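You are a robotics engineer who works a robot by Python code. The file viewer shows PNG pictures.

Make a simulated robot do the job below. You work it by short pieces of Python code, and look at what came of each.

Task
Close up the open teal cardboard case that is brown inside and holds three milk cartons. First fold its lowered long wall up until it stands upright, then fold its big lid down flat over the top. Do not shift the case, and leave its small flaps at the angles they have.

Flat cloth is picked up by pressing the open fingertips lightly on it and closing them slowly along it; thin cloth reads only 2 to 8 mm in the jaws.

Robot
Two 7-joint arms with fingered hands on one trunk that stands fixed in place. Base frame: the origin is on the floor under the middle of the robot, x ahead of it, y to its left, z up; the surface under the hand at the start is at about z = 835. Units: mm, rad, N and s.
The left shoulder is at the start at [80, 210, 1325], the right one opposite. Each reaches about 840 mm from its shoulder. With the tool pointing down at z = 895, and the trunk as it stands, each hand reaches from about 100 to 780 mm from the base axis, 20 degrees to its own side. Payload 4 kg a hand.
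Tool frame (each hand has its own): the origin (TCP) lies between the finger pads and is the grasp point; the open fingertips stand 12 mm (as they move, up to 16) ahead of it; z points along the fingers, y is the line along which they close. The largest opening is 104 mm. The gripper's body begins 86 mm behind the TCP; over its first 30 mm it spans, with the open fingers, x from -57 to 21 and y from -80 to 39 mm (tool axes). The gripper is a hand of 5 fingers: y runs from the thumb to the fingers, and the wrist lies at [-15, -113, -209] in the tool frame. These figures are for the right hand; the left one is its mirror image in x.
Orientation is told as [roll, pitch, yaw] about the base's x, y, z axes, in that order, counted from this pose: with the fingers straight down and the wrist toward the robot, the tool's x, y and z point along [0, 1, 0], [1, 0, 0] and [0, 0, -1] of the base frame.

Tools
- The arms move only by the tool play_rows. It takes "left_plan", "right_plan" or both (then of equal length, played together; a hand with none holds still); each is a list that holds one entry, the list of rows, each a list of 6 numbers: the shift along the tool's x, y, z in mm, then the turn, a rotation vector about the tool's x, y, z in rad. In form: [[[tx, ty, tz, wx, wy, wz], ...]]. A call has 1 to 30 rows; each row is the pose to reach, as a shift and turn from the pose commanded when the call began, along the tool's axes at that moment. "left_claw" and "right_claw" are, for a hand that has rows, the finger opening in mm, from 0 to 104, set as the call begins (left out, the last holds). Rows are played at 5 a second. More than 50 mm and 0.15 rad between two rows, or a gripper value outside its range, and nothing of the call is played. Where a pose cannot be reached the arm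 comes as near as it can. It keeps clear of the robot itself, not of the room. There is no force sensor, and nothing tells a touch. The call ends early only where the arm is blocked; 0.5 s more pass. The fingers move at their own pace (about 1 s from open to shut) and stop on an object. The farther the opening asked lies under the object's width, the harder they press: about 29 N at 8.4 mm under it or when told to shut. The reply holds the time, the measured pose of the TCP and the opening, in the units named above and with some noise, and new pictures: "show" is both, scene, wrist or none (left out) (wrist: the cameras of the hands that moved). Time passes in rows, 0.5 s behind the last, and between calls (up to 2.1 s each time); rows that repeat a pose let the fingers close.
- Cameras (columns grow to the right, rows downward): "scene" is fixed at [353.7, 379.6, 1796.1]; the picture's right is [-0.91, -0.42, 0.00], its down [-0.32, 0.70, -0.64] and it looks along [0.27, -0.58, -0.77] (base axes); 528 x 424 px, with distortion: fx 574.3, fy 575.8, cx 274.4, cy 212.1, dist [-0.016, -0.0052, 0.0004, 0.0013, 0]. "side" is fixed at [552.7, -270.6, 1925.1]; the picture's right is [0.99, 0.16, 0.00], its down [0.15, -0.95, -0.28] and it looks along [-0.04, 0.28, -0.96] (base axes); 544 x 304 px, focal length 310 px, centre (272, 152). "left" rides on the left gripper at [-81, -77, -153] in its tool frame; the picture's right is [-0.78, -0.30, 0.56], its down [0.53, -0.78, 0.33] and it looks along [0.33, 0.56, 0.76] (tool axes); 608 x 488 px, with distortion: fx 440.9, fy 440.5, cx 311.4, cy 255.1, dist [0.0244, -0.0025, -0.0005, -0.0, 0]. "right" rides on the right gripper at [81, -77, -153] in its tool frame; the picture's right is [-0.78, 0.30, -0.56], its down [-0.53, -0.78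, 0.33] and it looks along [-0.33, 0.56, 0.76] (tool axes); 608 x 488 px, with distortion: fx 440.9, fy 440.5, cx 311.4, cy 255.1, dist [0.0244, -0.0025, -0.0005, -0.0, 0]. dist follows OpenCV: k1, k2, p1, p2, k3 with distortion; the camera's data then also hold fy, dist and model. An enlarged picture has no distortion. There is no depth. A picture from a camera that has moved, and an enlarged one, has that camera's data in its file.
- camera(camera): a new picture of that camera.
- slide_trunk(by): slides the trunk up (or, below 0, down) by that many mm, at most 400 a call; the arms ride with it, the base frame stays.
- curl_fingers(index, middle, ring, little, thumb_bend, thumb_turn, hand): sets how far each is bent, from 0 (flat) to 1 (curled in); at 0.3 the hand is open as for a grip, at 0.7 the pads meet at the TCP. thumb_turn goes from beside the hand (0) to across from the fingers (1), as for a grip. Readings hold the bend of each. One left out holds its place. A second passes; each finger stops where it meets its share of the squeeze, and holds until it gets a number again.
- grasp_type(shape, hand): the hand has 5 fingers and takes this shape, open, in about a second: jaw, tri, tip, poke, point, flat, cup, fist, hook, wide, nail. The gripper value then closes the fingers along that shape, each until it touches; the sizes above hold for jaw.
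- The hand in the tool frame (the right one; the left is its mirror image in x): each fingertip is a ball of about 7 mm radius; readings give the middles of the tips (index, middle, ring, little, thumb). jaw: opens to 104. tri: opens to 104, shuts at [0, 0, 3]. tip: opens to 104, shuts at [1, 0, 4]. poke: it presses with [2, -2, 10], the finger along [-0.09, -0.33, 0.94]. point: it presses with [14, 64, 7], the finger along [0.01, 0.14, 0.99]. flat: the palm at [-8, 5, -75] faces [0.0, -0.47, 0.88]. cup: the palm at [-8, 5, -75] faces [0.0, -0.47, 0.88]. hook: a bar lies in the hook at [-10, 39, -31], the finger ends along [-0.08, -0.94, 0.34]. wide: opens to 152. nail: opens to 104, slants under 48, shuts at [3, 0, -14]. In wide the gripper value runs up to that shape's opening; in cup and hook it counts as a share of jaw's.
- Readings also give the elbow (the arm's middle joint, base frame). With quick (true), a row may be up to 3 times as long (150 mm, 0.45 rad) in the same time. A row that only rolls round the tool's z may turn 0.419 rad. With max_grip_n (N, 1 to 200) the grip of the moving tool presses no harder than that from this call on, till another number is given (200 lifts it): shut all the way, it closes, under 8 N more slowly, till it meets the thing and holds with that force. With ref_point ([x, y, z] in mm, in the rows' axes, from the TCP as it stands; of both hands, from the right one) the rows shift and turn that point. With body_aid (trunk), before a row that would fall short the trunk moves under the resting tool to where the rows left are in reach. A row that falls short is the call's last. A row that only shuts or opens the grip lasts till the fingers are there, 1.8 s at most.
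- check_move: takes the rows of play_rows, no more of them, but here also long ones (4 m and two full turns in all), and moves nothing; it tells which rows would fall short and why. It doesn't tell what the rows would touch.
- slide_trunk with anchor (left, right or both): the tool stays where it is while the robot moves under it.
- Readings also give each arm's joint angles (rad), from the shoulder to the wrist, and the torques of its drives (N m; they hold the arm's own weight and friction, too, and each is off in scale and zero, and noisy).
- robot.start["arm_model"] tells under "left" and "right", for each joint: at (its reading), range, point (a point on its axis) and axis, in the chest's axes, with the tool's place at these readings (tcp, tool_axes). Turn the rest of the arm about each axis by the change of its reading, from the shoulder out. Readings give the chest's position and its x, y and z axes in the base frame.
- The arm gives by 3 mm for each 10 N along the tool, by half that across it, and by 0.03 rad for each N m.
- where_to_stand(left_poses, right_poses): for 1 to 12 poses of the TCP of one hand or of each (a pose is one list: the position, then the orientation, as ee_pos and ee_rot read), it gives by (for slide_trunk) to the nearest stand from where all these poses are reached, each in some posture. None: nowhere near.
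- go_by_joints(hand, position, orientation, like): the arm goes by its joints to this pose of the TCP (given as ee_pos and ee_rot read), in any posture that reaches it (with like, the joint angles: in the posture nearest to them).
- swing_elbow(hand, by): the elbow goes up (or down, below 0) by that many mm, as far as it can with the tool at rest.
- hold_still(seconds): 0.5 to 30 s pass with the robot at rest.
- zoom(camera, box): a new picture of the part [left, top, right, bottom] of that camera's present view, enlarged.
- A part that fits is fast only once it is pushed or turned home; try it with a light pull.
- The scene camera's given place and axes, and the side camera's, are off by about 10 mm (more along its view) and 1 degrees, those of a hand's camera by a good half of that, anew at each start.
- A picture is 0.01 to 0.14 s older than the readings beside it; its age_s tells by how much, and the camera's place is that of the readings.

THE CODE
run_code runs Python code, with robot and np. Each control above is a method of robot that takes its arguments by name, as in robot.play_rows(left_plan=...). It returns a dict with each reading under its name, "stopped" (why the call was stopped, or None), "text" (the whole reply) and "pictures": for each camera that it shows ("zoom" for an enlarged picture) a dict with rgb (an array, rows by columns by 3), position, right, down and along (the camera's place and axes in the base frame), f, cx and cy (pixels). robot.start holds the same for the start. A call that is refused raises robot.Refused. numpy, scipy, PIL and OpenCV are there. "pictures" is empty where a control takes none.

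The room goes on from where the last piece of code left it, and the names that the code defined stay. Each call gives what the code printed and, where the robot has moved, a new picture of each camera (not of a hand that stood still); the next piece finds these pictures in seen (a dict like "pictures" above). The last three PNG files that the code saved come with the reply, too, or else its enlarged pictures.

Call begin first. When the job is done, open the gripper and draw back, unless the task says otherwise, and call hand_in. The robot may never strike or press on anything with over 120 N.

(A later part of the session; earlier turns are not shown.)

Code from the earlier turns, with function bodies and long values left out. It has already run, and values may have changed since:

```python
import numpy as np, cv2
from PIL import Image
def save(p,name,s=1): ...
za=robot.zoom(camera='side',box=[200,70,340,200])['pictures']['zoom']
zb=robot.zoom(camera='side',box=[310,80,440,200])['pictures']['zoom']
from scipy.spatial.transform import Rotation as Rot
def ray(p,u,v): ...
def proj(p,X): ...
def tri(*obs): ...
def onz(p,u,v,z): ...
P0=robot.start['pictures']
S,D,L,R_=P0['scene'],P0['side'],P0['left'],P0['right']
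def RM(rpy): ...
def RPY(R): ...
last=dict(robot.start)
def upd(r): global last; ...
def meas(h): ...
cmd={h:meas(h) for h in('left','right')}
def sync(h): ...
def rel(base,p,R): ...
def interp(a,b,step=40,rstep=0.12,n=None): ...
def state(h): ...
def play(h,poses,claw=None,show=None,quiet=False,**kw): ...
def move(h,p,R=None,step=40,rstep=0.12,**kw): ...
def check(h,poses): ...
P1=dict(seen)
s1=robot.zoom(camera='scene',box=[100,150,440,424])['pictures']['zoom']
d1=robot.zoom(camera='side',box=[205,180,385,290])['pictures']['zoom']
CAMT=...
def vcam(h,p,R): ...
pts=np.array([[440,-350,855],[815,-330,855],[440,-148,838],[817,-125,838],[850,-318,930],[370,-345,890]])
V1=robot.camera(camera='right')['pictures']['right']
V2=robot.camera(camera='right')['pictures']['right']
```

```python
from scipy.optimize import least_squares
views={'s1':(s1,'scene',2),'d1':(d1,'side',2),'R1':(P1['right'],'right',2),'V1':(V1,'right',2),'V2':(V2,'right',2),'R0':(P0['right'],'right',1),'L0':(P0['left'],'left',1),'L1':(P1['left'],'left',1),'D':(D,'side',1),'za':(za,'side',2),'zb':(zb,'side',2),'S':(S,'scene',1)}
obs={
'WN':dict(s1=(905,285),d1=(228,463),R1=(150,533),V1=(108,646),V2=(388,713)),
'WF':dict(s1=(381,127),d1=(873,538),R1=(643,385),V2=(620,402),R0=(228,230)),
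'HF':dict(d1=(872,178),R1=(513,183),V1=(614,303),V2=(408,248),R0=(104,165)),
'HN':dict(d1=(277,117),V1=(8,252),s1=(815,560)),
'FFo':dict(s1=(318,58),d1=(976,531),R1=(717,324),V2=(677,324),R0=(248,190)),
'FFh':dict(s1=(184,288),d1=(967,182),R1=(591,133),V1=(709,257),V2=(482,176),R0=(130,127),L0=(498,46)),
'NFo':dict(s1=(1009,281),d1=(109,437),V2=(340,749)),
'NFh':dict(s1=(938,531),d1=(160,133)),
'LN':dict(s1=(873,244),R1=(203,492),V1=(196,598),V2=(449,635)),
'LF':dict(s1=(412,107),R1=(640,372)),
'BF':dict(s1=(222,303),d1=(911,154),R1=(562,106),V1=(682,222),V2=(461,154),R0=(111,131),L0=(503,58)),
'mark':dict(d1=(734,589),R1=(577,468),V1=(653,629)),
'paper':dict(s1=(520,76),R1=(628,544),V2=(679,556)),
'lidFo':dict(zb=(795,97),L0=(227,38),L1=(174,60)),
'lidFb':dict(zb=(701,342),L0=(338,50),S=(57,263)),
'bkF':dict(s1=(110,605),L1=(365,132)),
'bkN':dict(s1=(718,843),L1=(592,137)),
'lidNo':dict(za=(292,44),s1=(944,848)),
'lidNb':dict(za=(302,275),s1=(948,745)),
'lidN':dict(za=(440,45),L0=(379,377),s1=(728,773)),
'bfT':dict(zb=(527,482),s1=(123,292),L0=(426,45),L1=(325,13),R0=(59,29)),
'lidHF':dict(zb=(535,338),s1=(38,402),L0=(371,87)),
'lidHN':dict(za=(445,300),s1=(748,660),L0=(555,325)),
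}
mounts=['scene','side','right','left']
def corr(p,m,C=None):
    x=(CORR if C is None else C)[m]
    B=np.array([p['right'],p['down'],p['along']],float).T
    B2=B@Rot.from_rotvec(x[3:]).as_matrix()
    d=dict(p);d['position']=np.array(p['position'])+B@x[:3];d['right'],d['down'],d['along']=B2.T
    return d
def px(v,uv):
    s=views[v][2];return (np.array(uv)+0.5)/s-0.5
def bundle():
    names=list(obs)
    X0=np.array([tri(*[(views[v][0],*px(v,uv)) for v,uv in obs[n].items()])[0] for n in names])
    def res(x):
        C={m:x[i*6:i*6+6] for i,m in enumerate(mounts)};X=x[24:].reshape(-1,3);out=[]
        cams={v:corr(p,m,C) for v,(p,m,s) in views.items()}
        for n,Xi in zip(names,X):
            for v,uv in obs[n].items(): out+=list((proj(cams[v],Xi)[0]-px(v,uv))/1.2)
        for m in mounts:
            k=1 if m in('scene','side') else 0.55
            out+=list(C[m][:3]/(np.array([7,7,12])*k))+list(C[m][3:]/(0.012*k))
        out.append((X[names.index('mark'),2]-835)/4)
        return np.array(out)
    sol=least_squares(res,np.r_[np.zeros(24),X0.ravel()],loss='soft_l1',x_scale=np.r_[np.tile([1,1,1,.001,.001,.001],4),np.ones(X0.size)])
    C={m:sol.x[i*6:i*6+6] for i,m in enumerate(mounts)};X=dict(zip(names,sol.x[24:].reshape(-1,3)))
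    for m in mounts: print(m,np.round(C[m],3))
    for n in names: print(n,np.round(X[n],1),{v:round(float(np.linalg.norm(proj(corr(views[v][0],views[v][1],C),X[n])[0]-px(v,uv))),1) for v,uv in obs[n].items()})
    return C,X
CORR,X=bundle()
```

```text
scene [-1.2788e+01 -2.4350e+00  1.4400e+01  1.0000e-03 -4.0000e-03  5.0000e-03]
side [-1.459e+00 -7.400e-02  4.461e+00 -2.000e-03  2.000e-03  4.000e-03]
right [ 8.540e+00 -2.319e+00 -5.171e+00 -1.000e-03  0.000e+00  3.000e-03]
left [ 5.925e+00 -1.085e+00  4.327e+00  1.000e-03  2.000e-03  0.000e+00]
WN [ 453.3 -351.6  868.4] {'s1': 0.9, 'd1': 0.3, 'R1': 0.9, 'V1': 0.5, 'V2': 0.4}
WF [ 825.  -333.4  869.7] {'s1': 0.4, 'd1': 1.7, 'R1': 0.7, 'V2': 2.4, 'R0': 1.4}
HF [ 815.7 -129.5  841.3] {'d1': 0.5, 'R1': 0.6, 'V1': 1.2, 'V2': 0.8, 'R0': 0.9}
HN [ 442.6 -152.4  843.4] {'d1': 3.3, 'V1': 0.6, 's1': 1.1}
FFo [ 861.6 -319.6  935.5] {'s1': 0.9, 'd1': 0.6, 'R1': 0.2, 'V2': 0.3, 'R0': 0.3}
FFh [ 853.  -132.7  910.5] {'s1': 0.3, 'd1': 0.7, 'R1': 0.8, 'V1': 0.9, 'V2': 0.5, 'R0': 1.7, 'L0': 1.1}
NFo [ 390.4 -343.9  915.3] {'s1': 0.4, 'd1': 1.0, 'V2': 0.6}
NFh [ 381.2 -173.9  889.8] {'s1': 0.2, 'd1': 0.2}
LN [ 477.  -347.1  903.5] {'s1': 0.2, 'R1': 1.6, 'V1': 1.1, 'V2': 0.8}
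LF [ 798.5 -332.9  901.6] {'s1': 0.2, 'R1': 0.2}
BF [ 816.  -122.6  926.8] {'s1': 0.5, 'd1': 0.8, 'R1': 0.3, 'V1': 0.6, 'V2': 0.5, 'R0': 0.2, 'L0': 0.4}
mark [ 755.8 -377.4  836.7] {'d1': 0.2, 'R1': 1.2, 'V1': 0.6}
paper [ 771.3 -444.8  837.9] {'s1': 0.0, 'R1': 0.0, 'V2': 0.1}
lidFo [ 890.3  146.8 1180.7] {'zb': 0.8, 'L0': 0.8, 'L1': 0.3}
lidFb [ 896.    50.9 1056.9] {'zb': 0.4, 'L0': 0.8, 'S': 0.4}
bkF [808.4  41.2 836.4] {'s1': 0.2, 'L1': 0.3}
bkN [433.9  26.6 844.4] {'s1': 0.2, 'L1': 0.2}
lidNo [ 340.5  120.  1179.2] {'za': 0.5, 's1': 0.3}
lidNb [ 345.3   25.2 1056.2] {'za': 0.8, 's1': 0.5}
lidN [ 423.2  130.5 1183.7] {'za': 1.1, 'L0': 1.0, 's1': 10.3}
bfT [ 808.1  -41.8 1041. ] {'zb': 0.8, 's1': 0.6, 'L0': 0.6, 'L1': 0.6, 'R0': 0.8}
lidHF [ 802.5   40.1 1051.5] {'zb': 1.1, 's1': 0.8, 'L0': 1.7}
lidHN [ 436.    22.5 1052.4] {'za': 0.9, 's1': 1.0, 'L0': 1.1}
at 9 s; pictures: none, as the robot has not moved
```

```python
def C(v): return corr(views[v][0],views[v][1])
def T(**kw): return tri(*[(C(v),*px(v,uv)) for v,uv in kw.items()])
print('roll top centre',T(s1=(997,118),R1=(200,757)))
# paper inner edge in R1
edgeR=np.array([(628,544),(580,558),(530,567),(480,569),(420,569),(370,577),(310,594),(250,620),(190,646),(140,675),(100,710),(78,760),(70,820)],float)
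from scipy.interpolate import interp1d
er=interp1d(np.arange(len(edgeR)),edgeR,axis=0)(np.linspace(0,len(edgeR)-1,200))
for uv in [(560,92),(620,120),(680,143),(740,150),(800,149),(860,150),(920,157),(980,165),(1040,168)]:
    best=min((T(s1=uv,R1=tuple(e)) for e in er),key=lambda t:t[1][0]+t[1][1]);print(uv,best)
print('carton top near corner',T(s1=(920,62),R1=(380,790)))
r=move('right',[450,-400,1130],RM([0,-0.1,0.0]))
r=upd(robot.grasp_type(shape='hook',hand='right'));print(r['right_bend'],r['right_fingertips'],r['right_width'])
```

```text
roll top centre (array([ 431. , -471.2,  916.7]), [2.7, 2.7])
(560, 92) (array([ 737.6, -442.5,  837. ]), [0.4, 0.4])
(620, 120) (array([ 687. , -435.6,  836.6]), [0.1, 0.1])
(680, 143) (array([ 636.9, -424.8,  846.4]), [0.5, 0.5])
(740, 150) (array([ 589.8, -416.3,  868.9]), [0.2, 0.2])
(800, 149) (array([ 548.3, -414.2,  891.8]), [0.1, 0.1])
(860, 150) (array([ 508.9, -415. ,  908.5]), [0.2, 0.2])
(920, 157) (array([ 470.1, -418.8,  915.6]), [0.0, 0.0])
(980, 165) (array([ 432.5, -423.8,  920.3]), [0.1, 0.1])
(1040, 168) (array([ 396.5, -438.9,  918.5]), [0.1, 0.1])
carton top near corner (array([ 500.5, -521.2,  897.9]), [2.7, 2.7])
right t 10.6 pos [ 447.  -398.7 1130.7] rot [0.003, -0.104, 0.001] err [-3.   1.3  0.7] [ 0.003 -0.004  0.001] w 103.8 
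   q [1.211, 0.712, -0.606, 1.929, 0.778, -1.709, -0.145] elb [134.9, -386.2, 1087.2] 
   tq [0.55, 7.65, 1.36, 3.22, 0.19, 1.02, -0.02]
[0.56, 0.49, 0.56, 0.64, 0.74, 0.14] [[8.4, 35.4, -13.8], [-10.5, 40.2, -7.3], [-28.2, 33.8, -15.0], [-46.5, 22.8, -28.8], [47.8, 50.9, -41.8]] 39.8
at 12 s; pictures: scene, right, side
```

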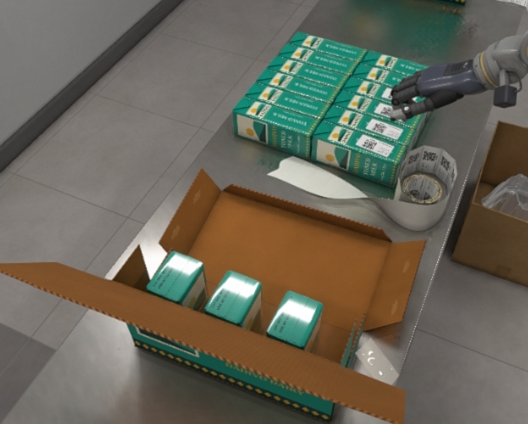

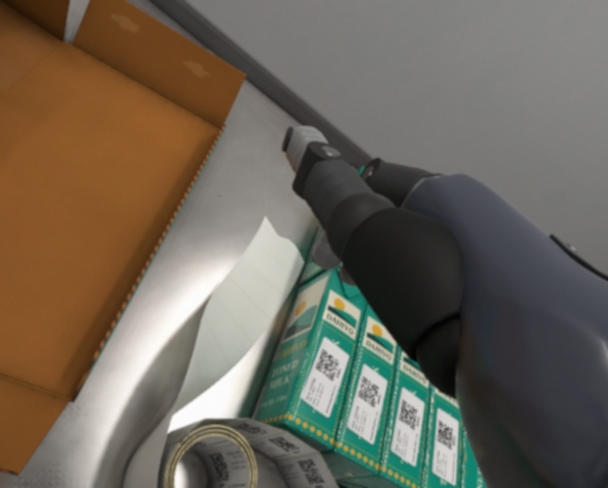

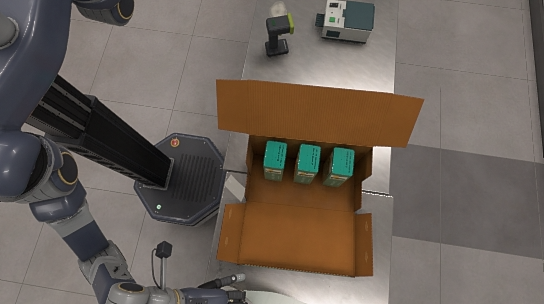

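```python
tips={}
for b in [0.0,0.15,0.3,0.4,0.5,0.6,0.7]:
    r=upd(robot.curl_fingers(index=b,middle=b,ring=b,little=b,thumb_bend=0.3,thumb_turn=0.0,hand='right'))
    tips[b]=r['right_fingertips'];print(b,r['right_bend'],r['right_fingertips'])
r=upd(robot.curl_fingers(index=.45,middle=.45,ring=.45,little=.45,hand='right'));print(r['right_bend'],r['right_fingertips'])
```

```text
0.0 [0.3, 0.23, 0.28, 0.43, 0.33, 0.04] [[9.4, 64.2, -12.1], [-11.1, 72.3, -6.2], [-30.2, 63.9, -12.8], [-49.5, 46.5, -25.4], [105.9, -13.3, -71.7]]
0.15 [0.3, 0.15, 0.19, 0.37, 0.29, 0.01] [[6.9, 63.9, -2.4], [-10.6, 83.8, -2.7], [-29.2, 75.1, -7.1], [-48.8, 51.3, -19.5], [107.5, -28.0, -80.2]]
0.3 [0.33, 0.3, 0.3, 0.33, 0.29, 0.01] [[5.9, 55.7, 3.8], [-11.6, 59.4, 3.5], [-28.0, 59.7, 0.7], [-46.7, 52.6, -17.3], [107.5, -28.0, -80.2]]
0.4 [0.33, 0.4, 0.4, 0.4, 0.29, 0.01] [[6.5, 56.6, 3.9], [-11.0, 46.0, 4.0], [-26.7, 46.2, -0.8], [-47.8, 47.1, -14.1], [107.5, -28.0, -80.2]]
0.5 [0.5, 0.5, 0.5, 0.41, 0.29, 0.01] [[6.1, 34.1, 4.6], [-11.3, 32.8, 3.7], [-26.5, 34.1, -0.7], [-49.9, 45.3, -13.0], [107.5, -28.0, -80.2]]
0.6 [0.6, 0.6, 0.6, 0.55, 0.33, 0.01] [[5.8, 20.2, 3.5], [-11.0, 20.2, 3.9], [-27.1, 20.5, -0.1], [-50.4, 25.6, -10.9], [107.5, -28.0, -80.2]]
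0.7 [0.69, 0.7, 0.7, 0.7, 0.33, 0.01] [[6.2, 7.1, 4.7], [-10.8, 8.0, 3.9], [-28.2, 8.7, 0.5], [-48.9, 8.9, -12.6], [107.5, -28.0, -80.2]]
[0.45, 0.45, 0.45, 0.47, 0.3, 0.01] [[6.2, 39.4, 4.3], [-11.3, 39.3, 4.0], [-28.4, 39.2, 0.0], [-49.1, 37.9, -11.2], [107.5, -28.0, -80.2]]
at 22 s; pictures: scene, right, side
```

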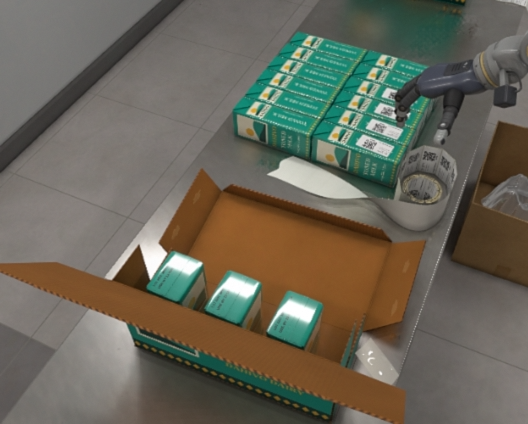

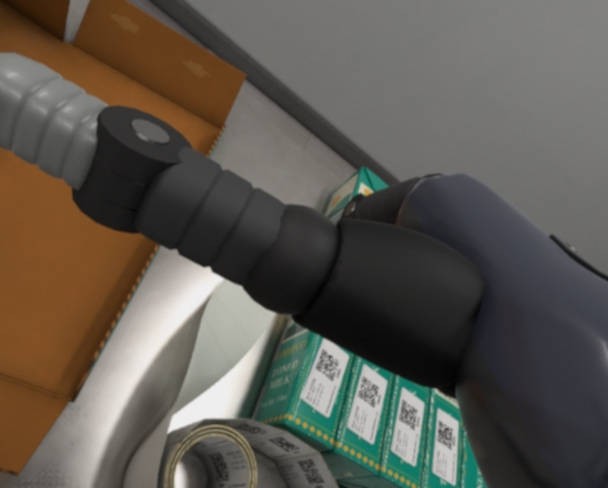

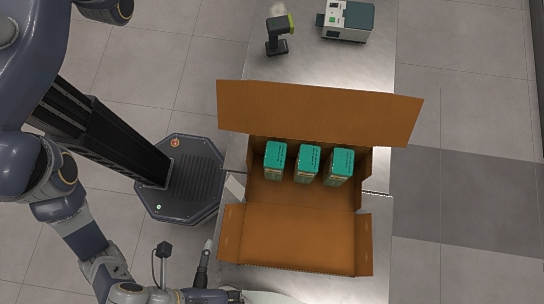

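```python
def Rscoop(phi,psi,yaw):
    f=np.radians(phi)
    Rf=np.array([[1,0,0],[0,-np.cos(f),-np.sin(f)],[0,np.sin(f),-np.cos(f)]]).T
    return Rot.from_euler('z',yaw,degrees=True).as_matrix()@Rot.from_euler('y',-psi,degrees=True).as_matrix()@Rf
r=upd(robot.curl_fingers(index=.66,middle=.7,ring=.7,little=.72,thumb_bend=0.2,thumb_turn=0.6,hand='right'));print(r['right_bend'],r['right_fingertips'])
cy=0.048
ex=np.array([np.cos(cy),np.sin(cy),0]);ey=np.array([-np.sin(cy),np.cos(cy),0]);ez=np.array([0,0,1.])
H0=np.array([443,-148.5,839.])   # near end of wall hinge
def wallpt(s,rad,th,off=0):
    t=np.radians(th);d=-ey*np.cos(t)+ez*np.sin(t);n=-ey*np.sin(t)-ez*np.cos(t)
    return H0+ex*s+d*rad+n*off
for n in('WN','WF','LN','LF','HF','bkF','bkN','lidHF','lidHN','lidFo','lidNo','BF','bfT'): print(n,np.round([(X[n]-H0)@e for e in(ex,ey,ez)],1))
ft=np.array(r['right_fingertips'])
for a in [(55,15,-15),(50,15,-15),(55,20,-10)]:
    R=Rscoop(*a);print(a,np.round(RPY(R),2),np.round((ft-ft[1])@R.T@np.array([ex,ey,ez]).T,1).tolist(),np.round(R@(np.array([-15,-113,-209])-ft[1])))
Rs=Rscoop(55,15,-15)
tipR=ft[1]
poses=[(wallpt(220,222,8,12)-Rs@tipR,Rs)]+[(wallpt(220,185,t,10)-Rs@tipR,Rs) for t in(8,30,60,95)]
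print([np.round(p) for p,_ in poses])
print(robot.where_to_stand(right_poses=[list(map(float,p))+list(map(float,RPY(R))) for p,R in poses])['text'])
```

```text
[0.67, 0.7, 0.69, 0.71, 0.24, 0.44] [[5.3, 11.8, 3.5], [-10.2, 8.1, 3.5], [-26.9, 7.7, -0.2], [-47.6, 4.9, -14.8], [78.8, -61.7, -31.1]]
WN [   0.6 -203.4   29.4]
WF [ 372.7 -203.1   30.7]
LN [  24.4 -200.    64.5]
LF [ 346.2 -201.2   62.6]
HF [373.1   1.1   2.3]
bkF [374.  171.9  -2.6]
bkN [ -0.7 175.3   5.4]
lidHF [368.1 171.1 212.5]
lidHN [  1.2 171.2 213.4]
lidFo [460.9 273.5 341.7]
lidNo [-89.5 273.1 340.2]
BF [373.8   8.   87.8]
bfT [369.8  89.1 202. ]
(55, 15, -15) [ 0.44  0.91 -1.48] [[14.4, -6.8, 1.1], [0.0, 0.0, 0.0], [-16.8, 2.4, -2.0], [-41.6, -0.5, 3.0], [66.5, -9.0, 97.4]] [-87. -85. 212.]
(50, 15, -15) [ 0.39  0.83 -1.53] [[14.2, -7.1, 1.3], [0.0, 0.0, 0.0], [-16.8, 2.7, -1.7], [-41.6, 0.7, 4.1], [68.8, -2.7, 96.2]] [-84. -65. 220.]
(55, 20, -10) [ 0.57  0.88 -1.29] [[14.7, -5.5, 2.5], [0.0, 0.0, 0.0], [-16.7, 0.9, -3.4], [-41.6, -4.1, -0.5], [58.5, -1.2, 102.8]] [-97. -89. 206.]
[array([ 681., -359.,  869.]), array([ 679., -323.,  866.]), array([ 678., -303.,  934.]), array([ 675., -239., 1005.]), array([ 670., -132., 1035.])]
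by: -200.0
at 23 s; pictures: scene, right, side
```

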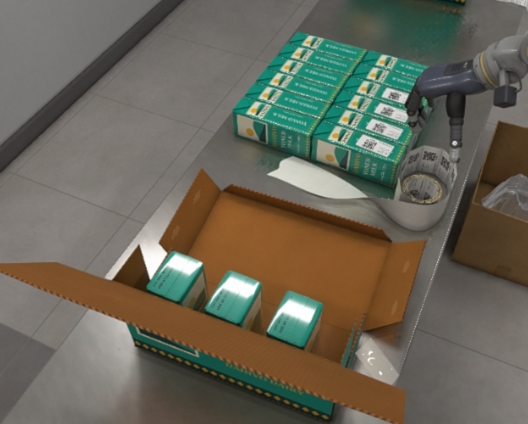

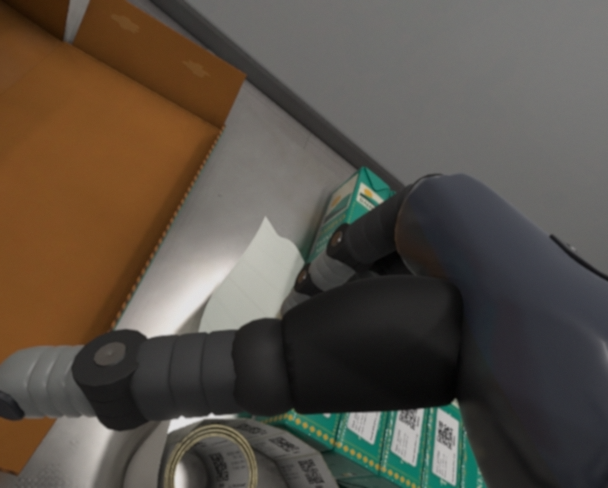

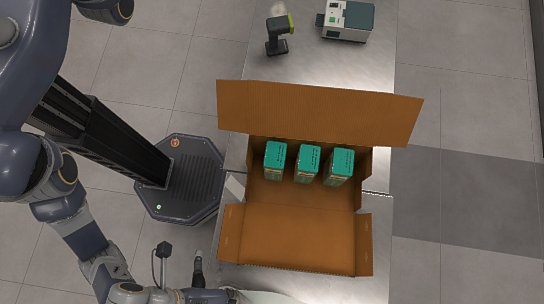

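```python
Rs=Rscoop(55,16,-12)
pp=interp(cmd['right'],([620,-380,1240],Rs))
c=check('right',pp)
if 'every row' in c['text']:
    r=play('right',pp)
    print(r['right_bend'],r['right_fingertips'])
```

```text
every row is in reach
right fingertips at the last pose, as now bent (base frame): [[626.0, -385.0, 1232.0], [610.0, -379.0, 1230.0], [594.0, -379.0, 1228.0], [570.0, -384.0, 1232.0], [676.0, -382.0, 1329.0]]
right t 27.0 pos [ 617.3 -379.  1241.7] rot [0.456, 0.908, -1.411] err [-2.7  1.   1.7] [0.001 0.005 0.   ] w 82.5 
   q [0.628, 1.367, -0.223, 0.881, 0.675, -1.986, 1.534] elb [312.3, -383.9, 1247.5] 
   tq [0.19, 14.32, 0.61, 4.6, 0.47, 0.29, 0.1]
[0.67, 0.7, 0.7, 0.71, 0.2, 0.59] [[5.3, 11.8, 3.5], [-10.2, 8.1, 3.5], [-26.9, 7.7, -0.2], [-47.6, 4.9, -14.8], [58.9, -66.7, -17.9]]
at 27 s; pictures: scene, right, side
```

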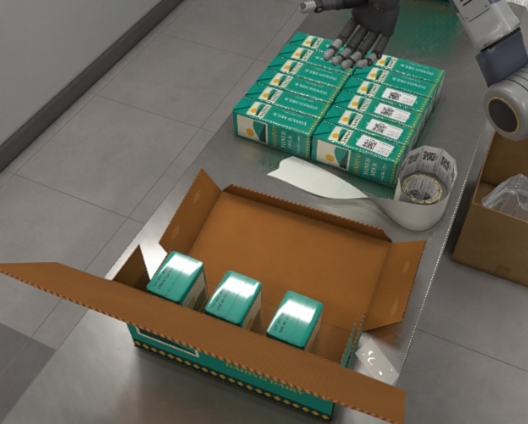

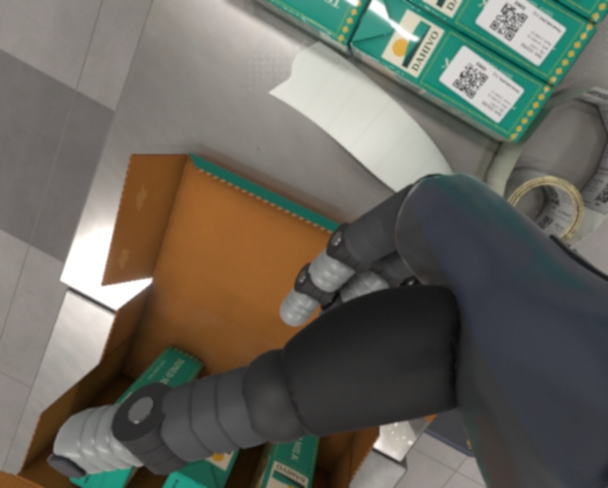

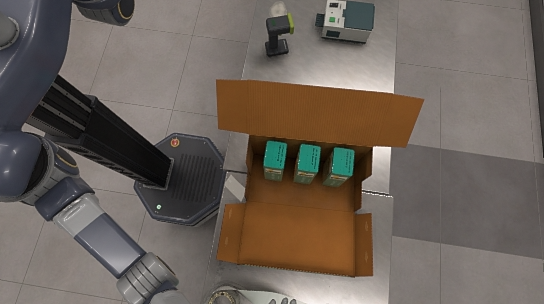

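```python
r=upd(robot.slide_trunk(by=-180));print(r['stopped'],r['chest position'])
for h in('left','right'):
    cmd[h]=(cmd[h][0]+np.array([0,0,-180.]),cmd[h][1]);state(h)
robot.hold_still(seconds=0.5)
V3=robot.camera(camera='right')['pictures']['right']
s3=robot.zoom(camera='scene',box=[240,0,440,200])['pictures']['zoom']
d3=robot.zoom(camera='side',box=[220,230,360,304])['pictures']['zoom']
def overlay(p,pts,name,s=2,col=(255,0,0)):
    im=cv2.resize(np.ascontiguousarray(p['rgb']),None,fx=s,fy=s,interpolation=cv2.INTER_CUBIC)
    for u,v in proj(p,pts):
        if abs(u)<5000 and abs(v)<5000: cv2.circle(im,(int((u+.5)*s),int((v+.5)*s)),4,col,1,cv2.LINE_AA)
    Image.fromarray(im).save(name)
def tipsW(h):
    p,R=meas(h);return p+np.array(last[h+'_fingertips'])@R.T
allp=np.vstack([tipsW('right'),np.array(list(X.values()))])
overlay(corr(V3,'right'),allp,'a.png');overlay(corr(s3,'scene'),allp,'b.png');overlay(corr(d3,'side'),allp,'c.png')
```

```text
None [1.7, 0.6, 1146.5]
left t 29.6 pos [ 399.1  400.7 1131.2] rot [0.001, 0.0, -0.703] err [-0.9  0.7  1.2] [ 0.001 -0.001 -0.003] w 103.6 
   q [1.457, 1.581, -0.822, 1.497, 1.911, -1.768, -0.492] elb [98.8, 512.2, 1135.2] 
   tq [0.65, 12.34, 4.79, -0.2, 0.31, 0.81, -0.07]
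right t 29.6 pos [ 616.3 -379.8 1061.2] rot [0.458, 0.908, -1.409] err [-3.7  0.2  1.2] [0.001 0.004 0.001] w 82.5 
   q [0.63, 1.363, -0.229, 0.887, 0.681, -1.984, 1.534] elb [310.6, -382.0, 1065.7] 
   tq [0.13, 14.5, 0.32, 4.69, 0.44, 0.42, 0.02]
at 30 s; pictures: scene, right, left, side, a.png, b.png, c.png
```

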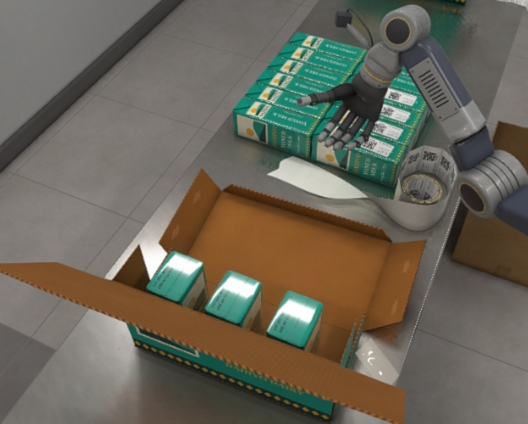

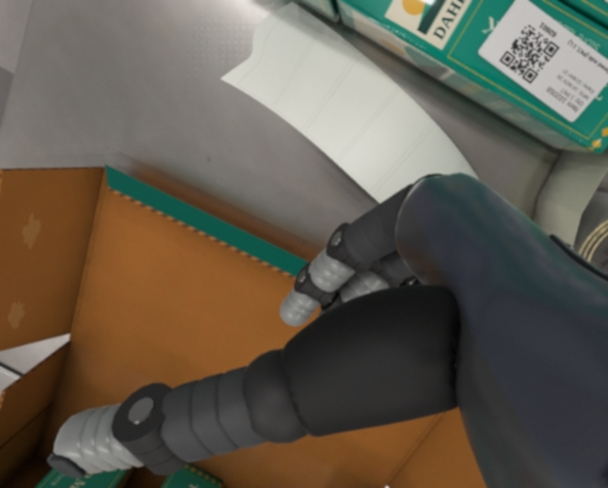

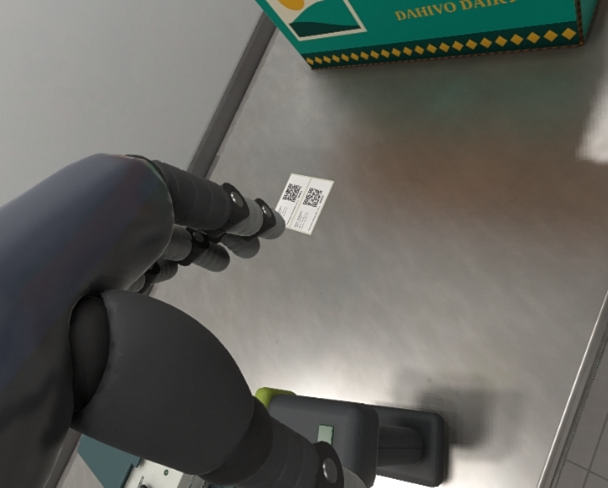

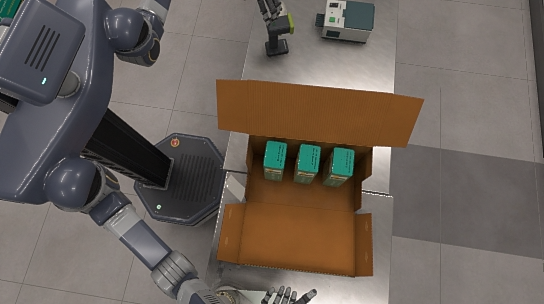

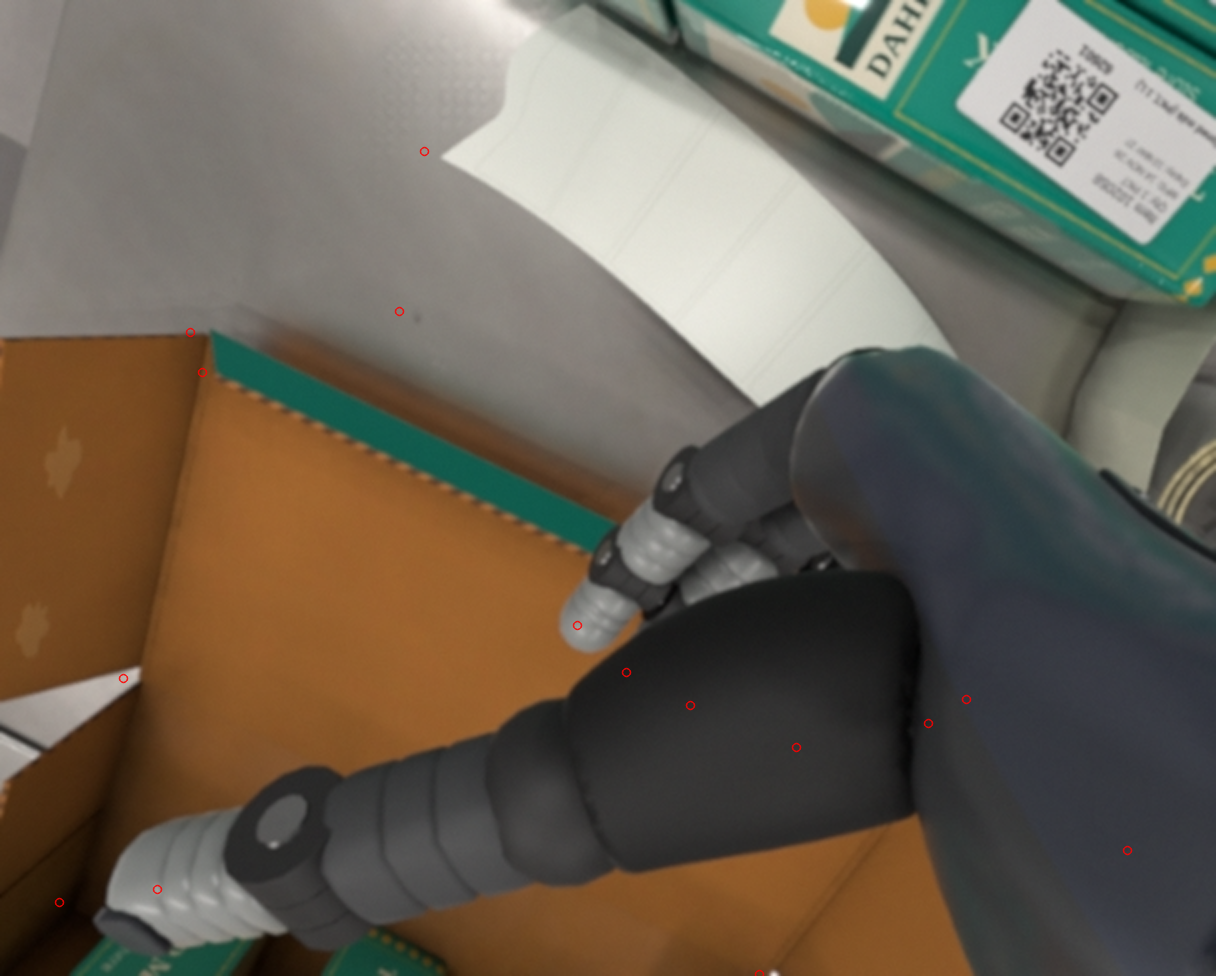

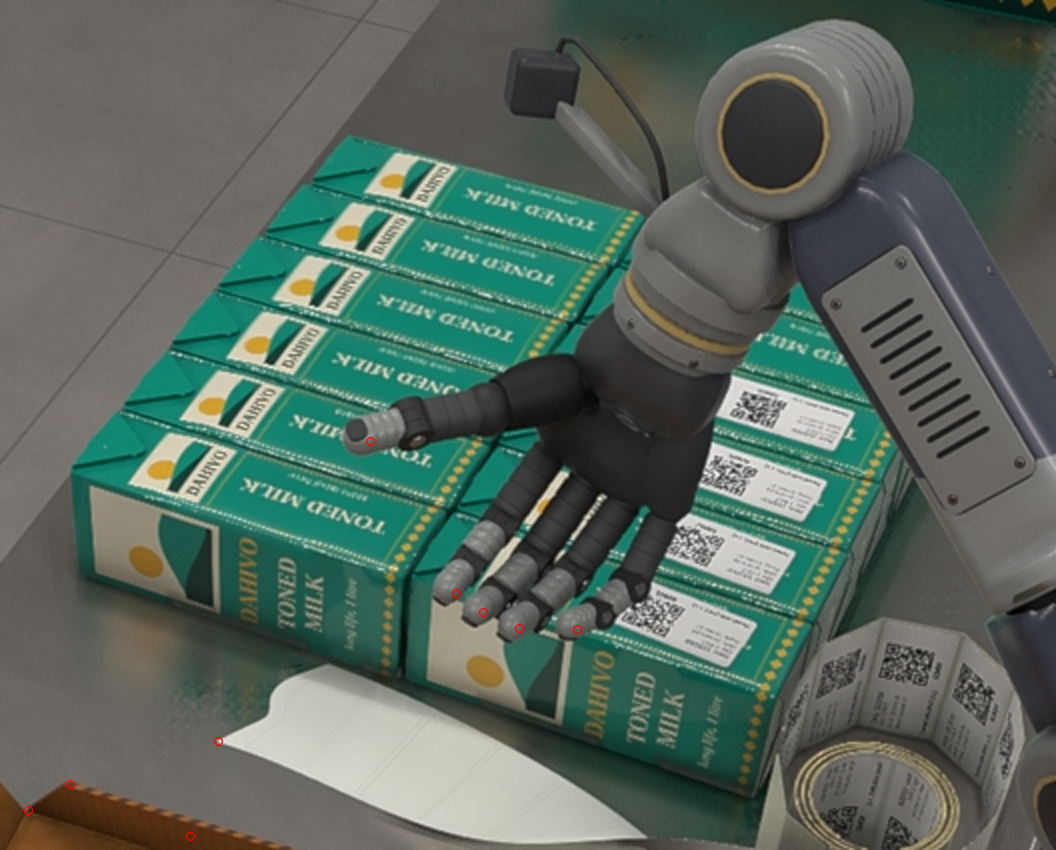

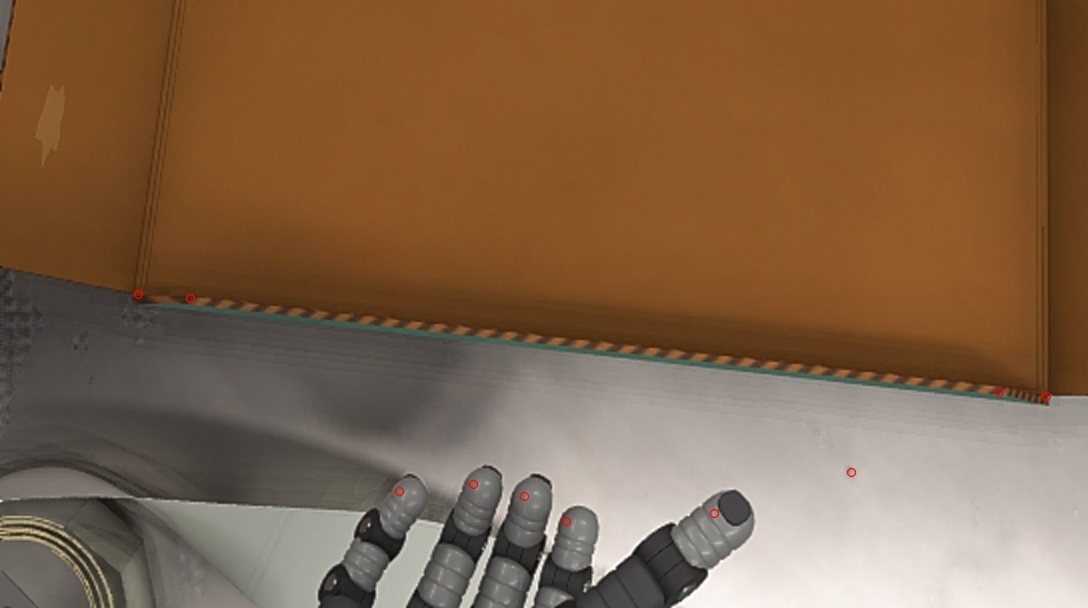

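```python
views.update(V3=(V3,'right',2),s3=(s3,'scene',2),d3=(d3,'side',2))
tw=tipsW('right')
known={'i':tw[0],'m':tw[1],'r':tw[2],'l':tw[3],'t':tw[4]}
obs.update(i=dict(V3=(591,622),s3=(451,588),d3=(577,523)),m=dict(s3=(479,606),d3=(532,496)),r=dict(s3=(514,625),d3=(482,486)),l=dict(s3=(573,627),d3=(407,494)),t=dict(s3=(361,437),d3=(730,513)))
obs['WF']['V3']=(210,335);obs['LF']['V3']=(217,378);obs['HF']['V3']=(141,668);obs['paper']['V3']=(441,157);obs['mark']['V3']=(417,318)
obs['lidN'].pop('s1')
def bundle():
    names=list(obs)
    X0=np.array([tri(*[(views[v][0],*px(v,uv)) for v,uv in obs[n].items()])[0] for n in names])
    def res(x):
        Cc={m:x[i*6:i*6+6] for i,m in enumerate(mounts)};X=x[24:].reshape(-1,3);out=[]
        cams={v:corr(p,m,Cc) for v,(p,m,s) in views.items()}
        for n,Xi in zip(names,X):
            for v,uv in obs[n].items(): out+=list((proj(cams[v],Xi)[0]-px(v,uv))/1.2)
            if n in known: out+=list((Xi-known[n])/2.0)
        for m in mounts:
            k=1 if m in('scene','side') else 0.55
            out+=list(Cc[m][:3]/(np.array([7,7,12])*k))+list(Cc[m][3:]/(0.012*k))
        out.append((X[names.index('mark'),2]-835)/4)
        return np.array(out)
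    sol=least_squares(res,np.r_[np.zeros(24),X0.ravel()],loss='soft_l1',x_scale=np.r_[np.tile([1,1,1,.001,.001,.001],4),np.ones(X0.size)])
    Cc={m:sol.x[i*6:i*6+6] for i,m in enumerate(mounts)};X=dict(zip(names,sol.x[24:].reshape(-1,3)))
    for m in mounts: print(m,np.round(Cc[m],3).tolist())
    for n in names: print(n,np.round(X[n],1),np.round(X[n]-known[n],1) if n in known else '',{v:round(float(np.linalg.norm(proj(corr(views[v][0],views[v][1],Cc),X[n])[0]-px(v,uv))),1) for v,uv in obs[n].items()})
    return Cc,X
CORR,X=bundle()
for n,o in dict(DIP=dict(V3=(622,572),s3=(470,560)),PIP=dict(V3=(692,497),s3=(497,523))).items():
    t=T(**o);print(n,t,np.round(t[0]-tw[0],1))
```

```text
scene [-10.807, -0.013, 9.888, 0.001, -0.004, 0.005]
side [-3.398, 0.482, 2.193, 0.001, 0.001, 0.007]
right [4.934, -3.582, -7.736, -0.006, 0.001, 0.002]
left [2.971, -0.12, 3.934, -0.002, 0.006, 0.003]
WN [ 449.8 -350.7  866.3]  {'s1': 0.8, 'd1': 0.2, 'R1': 0.7, 'V1': 1.5, 'V2': 1.7}
WF [ 822.6 -332.8  866.5]  {'s1': 0.9, 'd1': 2.1, 'R1': 1.2, 'V2': 2.6, 'R0': 1.1, 'V3': 0.5}
HF [ 815.  -128.   835.4]  {'d1': 0.9, 'R1': 0.9, 'V1': 1.8, 'V2': 1.2, 'R0': 0.4, 'V3': 2.2}
HN [ 439.2 -151.1  840.1]  {'d1': 3.9, 'V1': 0.6, 's1': 1.1}
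FFo [ 859.8 -319.   932.8]  {'s1': 0.5, 'd1': 0.3, 'R1': 0.4, 'V2': 0.6, 'R0': 0.4}
FFh [ 851.7 -131.5  907.2]  {'s1': 0.2, 'd1': 0.5, 'R1': 0.8, 'V1': 1.2, 'V2': 0.7, 'R0': 1.3, 'L0': 1.1}
NFo [ 386.6 -341.7  915. ]  {'s1': 0.5, 'd1': 1.8, 'V2': 0.7}
NFh [ 377.5 -171.9  888.3]  {'s1': 0.1, 'd1': 0.1}
LN [ 473.7 -346.2  901.1]  {'s1': 0.2, 'R1': 1.6, 'V1': 1.6, 'V2': 2.3}
LF [ 796.4 -331.2  900.2]  {'s1': 0.1, 'R1': 1.3, 'V3': 0.5}
BF [ 814.5 -121.3  923.7]  {'s1': 0.7, 'd1': 0.9, 'R1': 0.1, 'V1': 1.0, 'V2': 0.7, 'R0': 0.8, 'L0': 0.1}
mark [ 751.3 -377.1  836.9]  {'d1': 0.6, 'R1': 0.6, 'V1': 1.8, 'V3': 1.1}
paper [ 768.5 -444.4  835.5]  {'s1': 0.5, 'R1': 0.7, 'V2': 0.2, 'V3': 0.4}
lidFo [ 890.5  148.7 1178.5]  {'zb': 0.6, 'L0': 0.7, 'L1': 0.3}
lidFb [ 895.9   52.6 1053.8]  {'zb': 0.5, 'L0': 0.9, 'S': 0.5}
bkF [806.3  44.1 834.7]  {'s1': 0.1, 'L1': 0.1}
bkN [430.7  31.6 847.4]  {'s1': 0.6, 'L1': 0.6}
lidNo [ 336.8  122.9 1178.6]  {'za': 0.1, 's1': 0.1}
lidNb [ 341.6   27.9 1055.2]  {'za': 0.4, 's1': 0.3}
lidN [ 422.3  132.8 1184.6]  {'za': 0.9, 'L0': 0.5}
bfT [ 806.6  -39.8 1039. ]  {'zb': 0.9, 's1': 0.5, 'L0': 0.3, 'L1': 0.4, 'R0': 0.3}
lidHF [ 801.5   41.9 1048.9]  {'zb': 1.3, 's1': 0.7, 'L0': 1.4}
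lidHN [ 433.3   25.  1051.7]  {'za': 0.7, 's1': 0.2, 'L0': 0.6}
i [ 624.  -385.4 1050.8] [ 0.4 -0.1 -0.6] {'V3': 0.4, 's3': 0.3, 'd3': 0.5}
m [ 608.2 -379.4 1050.9] [-0.5  0.6  0.8] {'s3': 0.4, 'd3': 0.4}
r [ 591.3 -379.  1047.2] [-0.4  0.2 -0.7] {'s3': 0.3, 'd3': 0.1}
l [ 566.6 -384.7 1051.2] [-0.6 -0.  -1.4] {'s3': 0.7, 'd3': 0.3}
t [ 661.  -364.  1139.5] [ 1.6  0.8 -0.2] {'s3': 0.2, 'd3': 0.4}
DIP (array([ 622.7, -401.9, 1054.7]), [1.1, 1.1]) [ -0.9 -16.6   3.3]
PIP (array([ 618.5, -425.4, 1058.9]), [0.5, 0.5]) [ -5.1 -40.1   7.5]
at 30 s; pictures: none, as the robot has not moved
```

```python
H0=np.array([440,-147.5,838.])
def loc(P): return np.round([(np.array(P)-H0)@e for e in(ex,ey,ez)],1)
for n in('WN','WF','LN','LF','HF','HN'): print(n,loc(X[n]))
tipR=np.array(last['right_fingertips'][1])
def tipat(s,y,z): return H0+ex*s+ey*y+ez*(z-H0[2])
p1=tipat(230,-224,960)-Rs@tipR;p2=tipat(230,-224,905)-Rs@tipR;p3=tipat(230,-224,849)-Rs@tipR
pp=interp(cmd['right'],(p1,Rs),30)+interp((p1,Rs),(p2,Rs),20)
c=check('right',pp+[(p3,Rs)]+[(wallpt(230,185,t,10)-Rs@tipR,Rs) for t in(8,30,60,95)])
```

```text
WN [  -0.  -203.4   28.3]
WF [ 373.2 -203.5   28.5]
LN [  24.1 -200.1   63.1]
LF [ 347.2 -200.6   62.2]
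HF [375.5   1.5  -2.6]
HN [-0.9 -3.6  2.1]
every row is in reach
right fingertips at the last pose, as now bent (base frame): [[683.0, -135.0, 1026.0], [667.0, -129.0, 1024.0], [650.0, -129.0, 1022.0], [627.0, -134.0, 1027.0], [718.0, -114.0, 1114.0]]
at 30 s; pictures: scene, side
```

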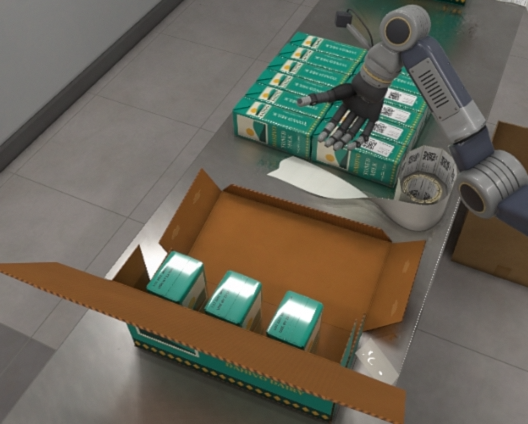

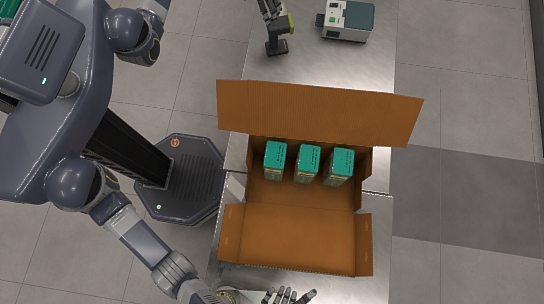

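```python
r=play('right',pp+[pp[-1]])
print([loc(t).tolist() for t in tipsW('right')])
def look(sb=[180,80,420,280],db=[220,220,380,304]):
    a=robot.zoom(camera='scene',box=sb)['pictures']['zoom'];b=robot.zoom(camera='side',box=db)['pictures']['zoom']
    save(a,'a.png',2);save(b,'b.png',2);return a,b
_=look()
```

```text
right t 32.7 pos [ 685.  -360.8  918.7] rot [0.457, 0.908, -1.409] err [-3.1 -0.8  2.6] [0.001 0.004 0.001] w 82.5 
   q [0.513, 1.243, -0.255, 0.583, 0.602, -1.585, 1.412] elb [318.9, -350.9, 1029.9] 
   tq [-0.46, 15.88, -0.03, 5.54, 0.64, 0.21, 0.09]
[[241.5, -230.7, 70.9], [226.8, -224.6, 69.6], [209.9, -223.1, 67.4], [185.2, -227.3, 72.1], [278.3, -211.9, 159.2]]
at 33 s; pictures: scene, right, side, a.png, b.png
```

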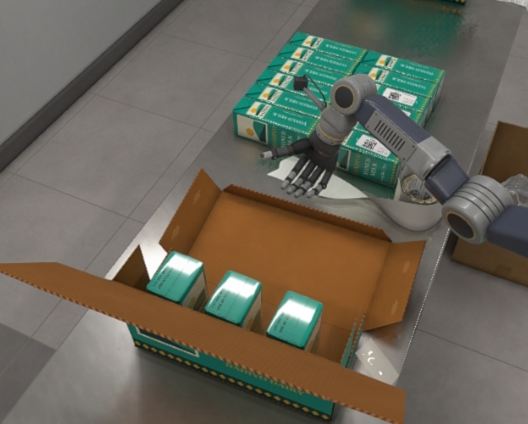

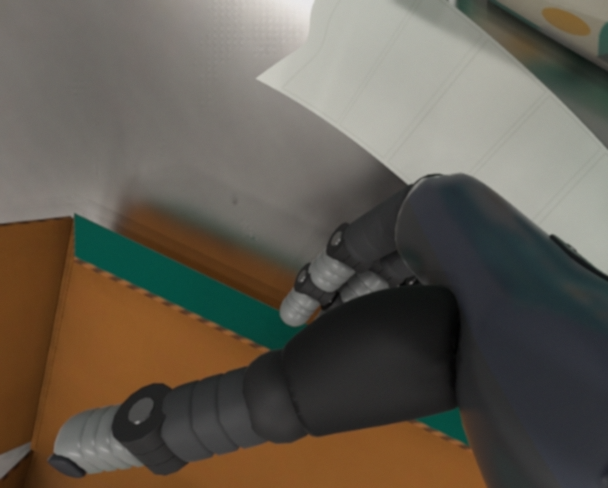

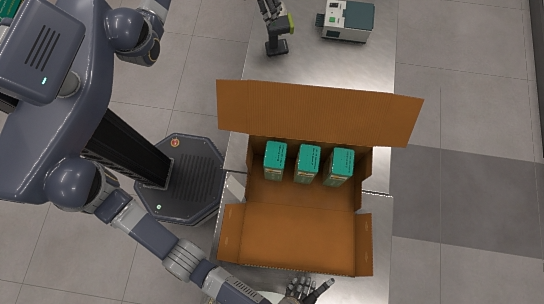

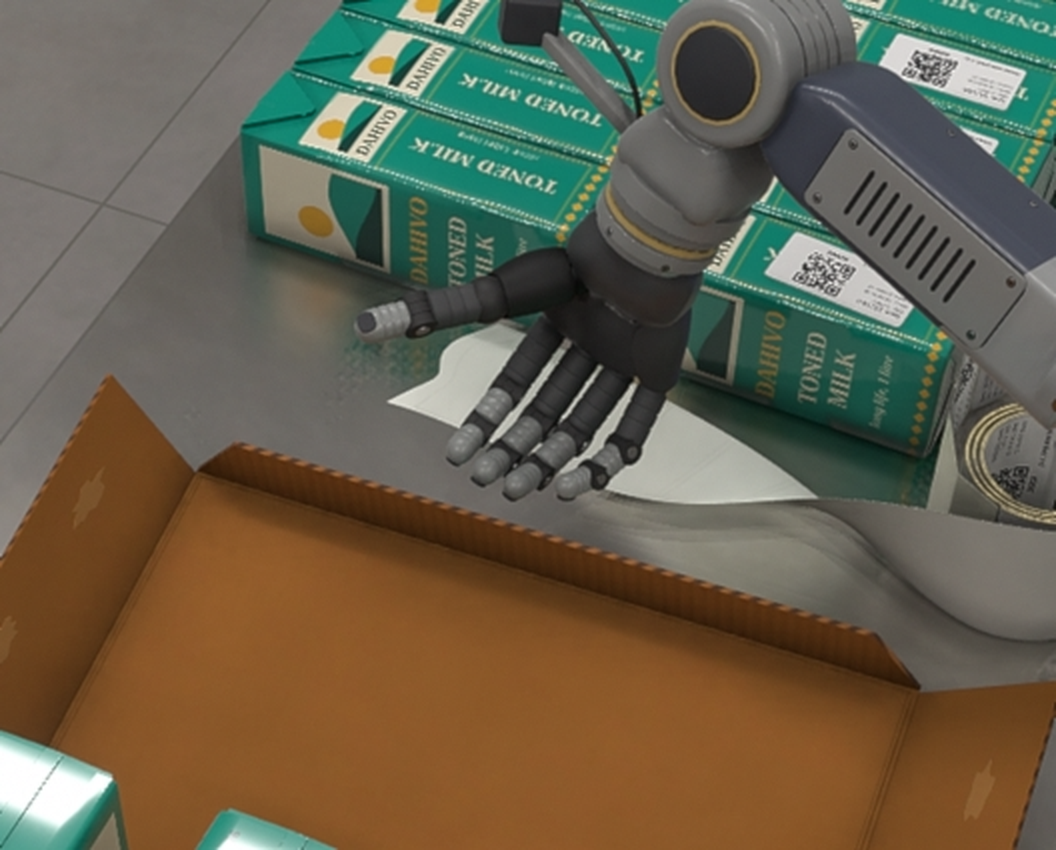

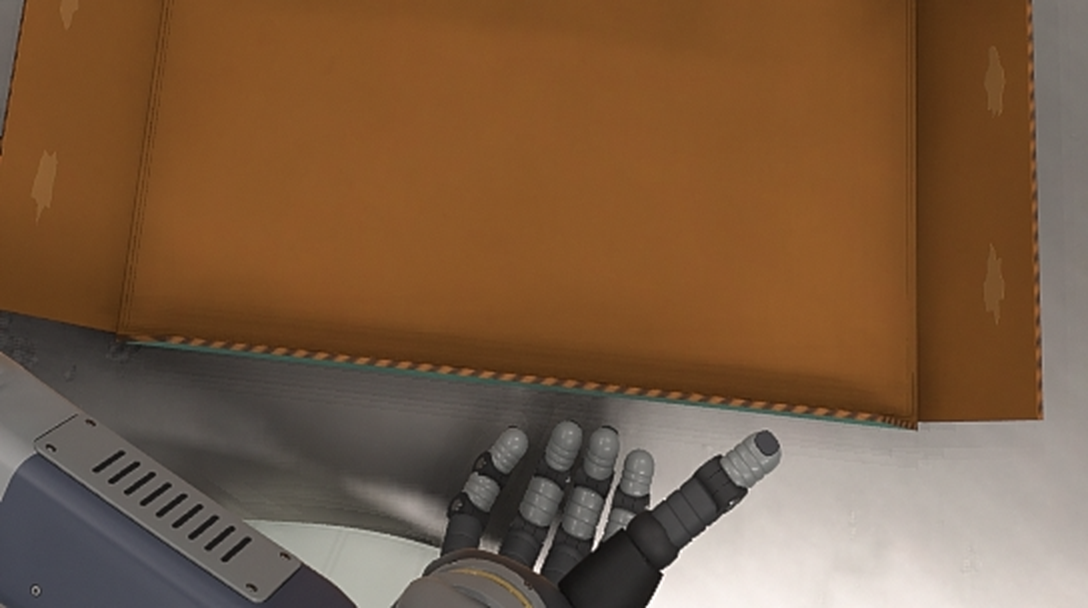

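```python
cmd['right']=(cmd['right'][0]+np.array([-3.0,-0.3,2.0]),cmd['right'][1])
V4=seen['right']
c4=corr(V4,'right')
print('WF',proj(c4,X['WF']),'seen (75,214)','LF',proj(c4,X['LF']),'seen (76,260)','mark',proj(c4,X['mark']),'seen (235,201)')
p3=tipat(230,-222,849.5)-Rs@tipR
pp=interp(cmd['right'],(p3,Rs),10)
r=play('right',pp+[pp[-1]])
print([loc(t).tolist() for t in tipsW('right')])
_=look()
```

```text
WF [[ 75.9238057 219.6136953]] seen (75,214) LF [[ 78.78791157 261.95634233]] seen (76,260) mark [[235.32585548 202.36987281]] seen (235,201)
right t 34.5 pos [ 689.4 -357.3  861. ] rot [0.457, 0.908, -1.409] err [1.4 0.7 0.4] [0.001 0.004 0.001] w 82.5 
   q [0.492, 1.183, -0.248, 0.494, 0.588, -1.452, 1.356] elb [312.8, -342.2, 1017.5] 
   tq [-0.28, 14.71, -0.2, 5.14, 0.37, 0.14, 0.1]
[[246.1, -227.4, 13.2], [230.3, -220.2, 11.8], [214.8, -218.4, 9.8], [189.8, -224.1, 14.4], [282.8, -208.6, 101.5]]
at 35 s; pictures: scene, right, side, a.png, b.png
```

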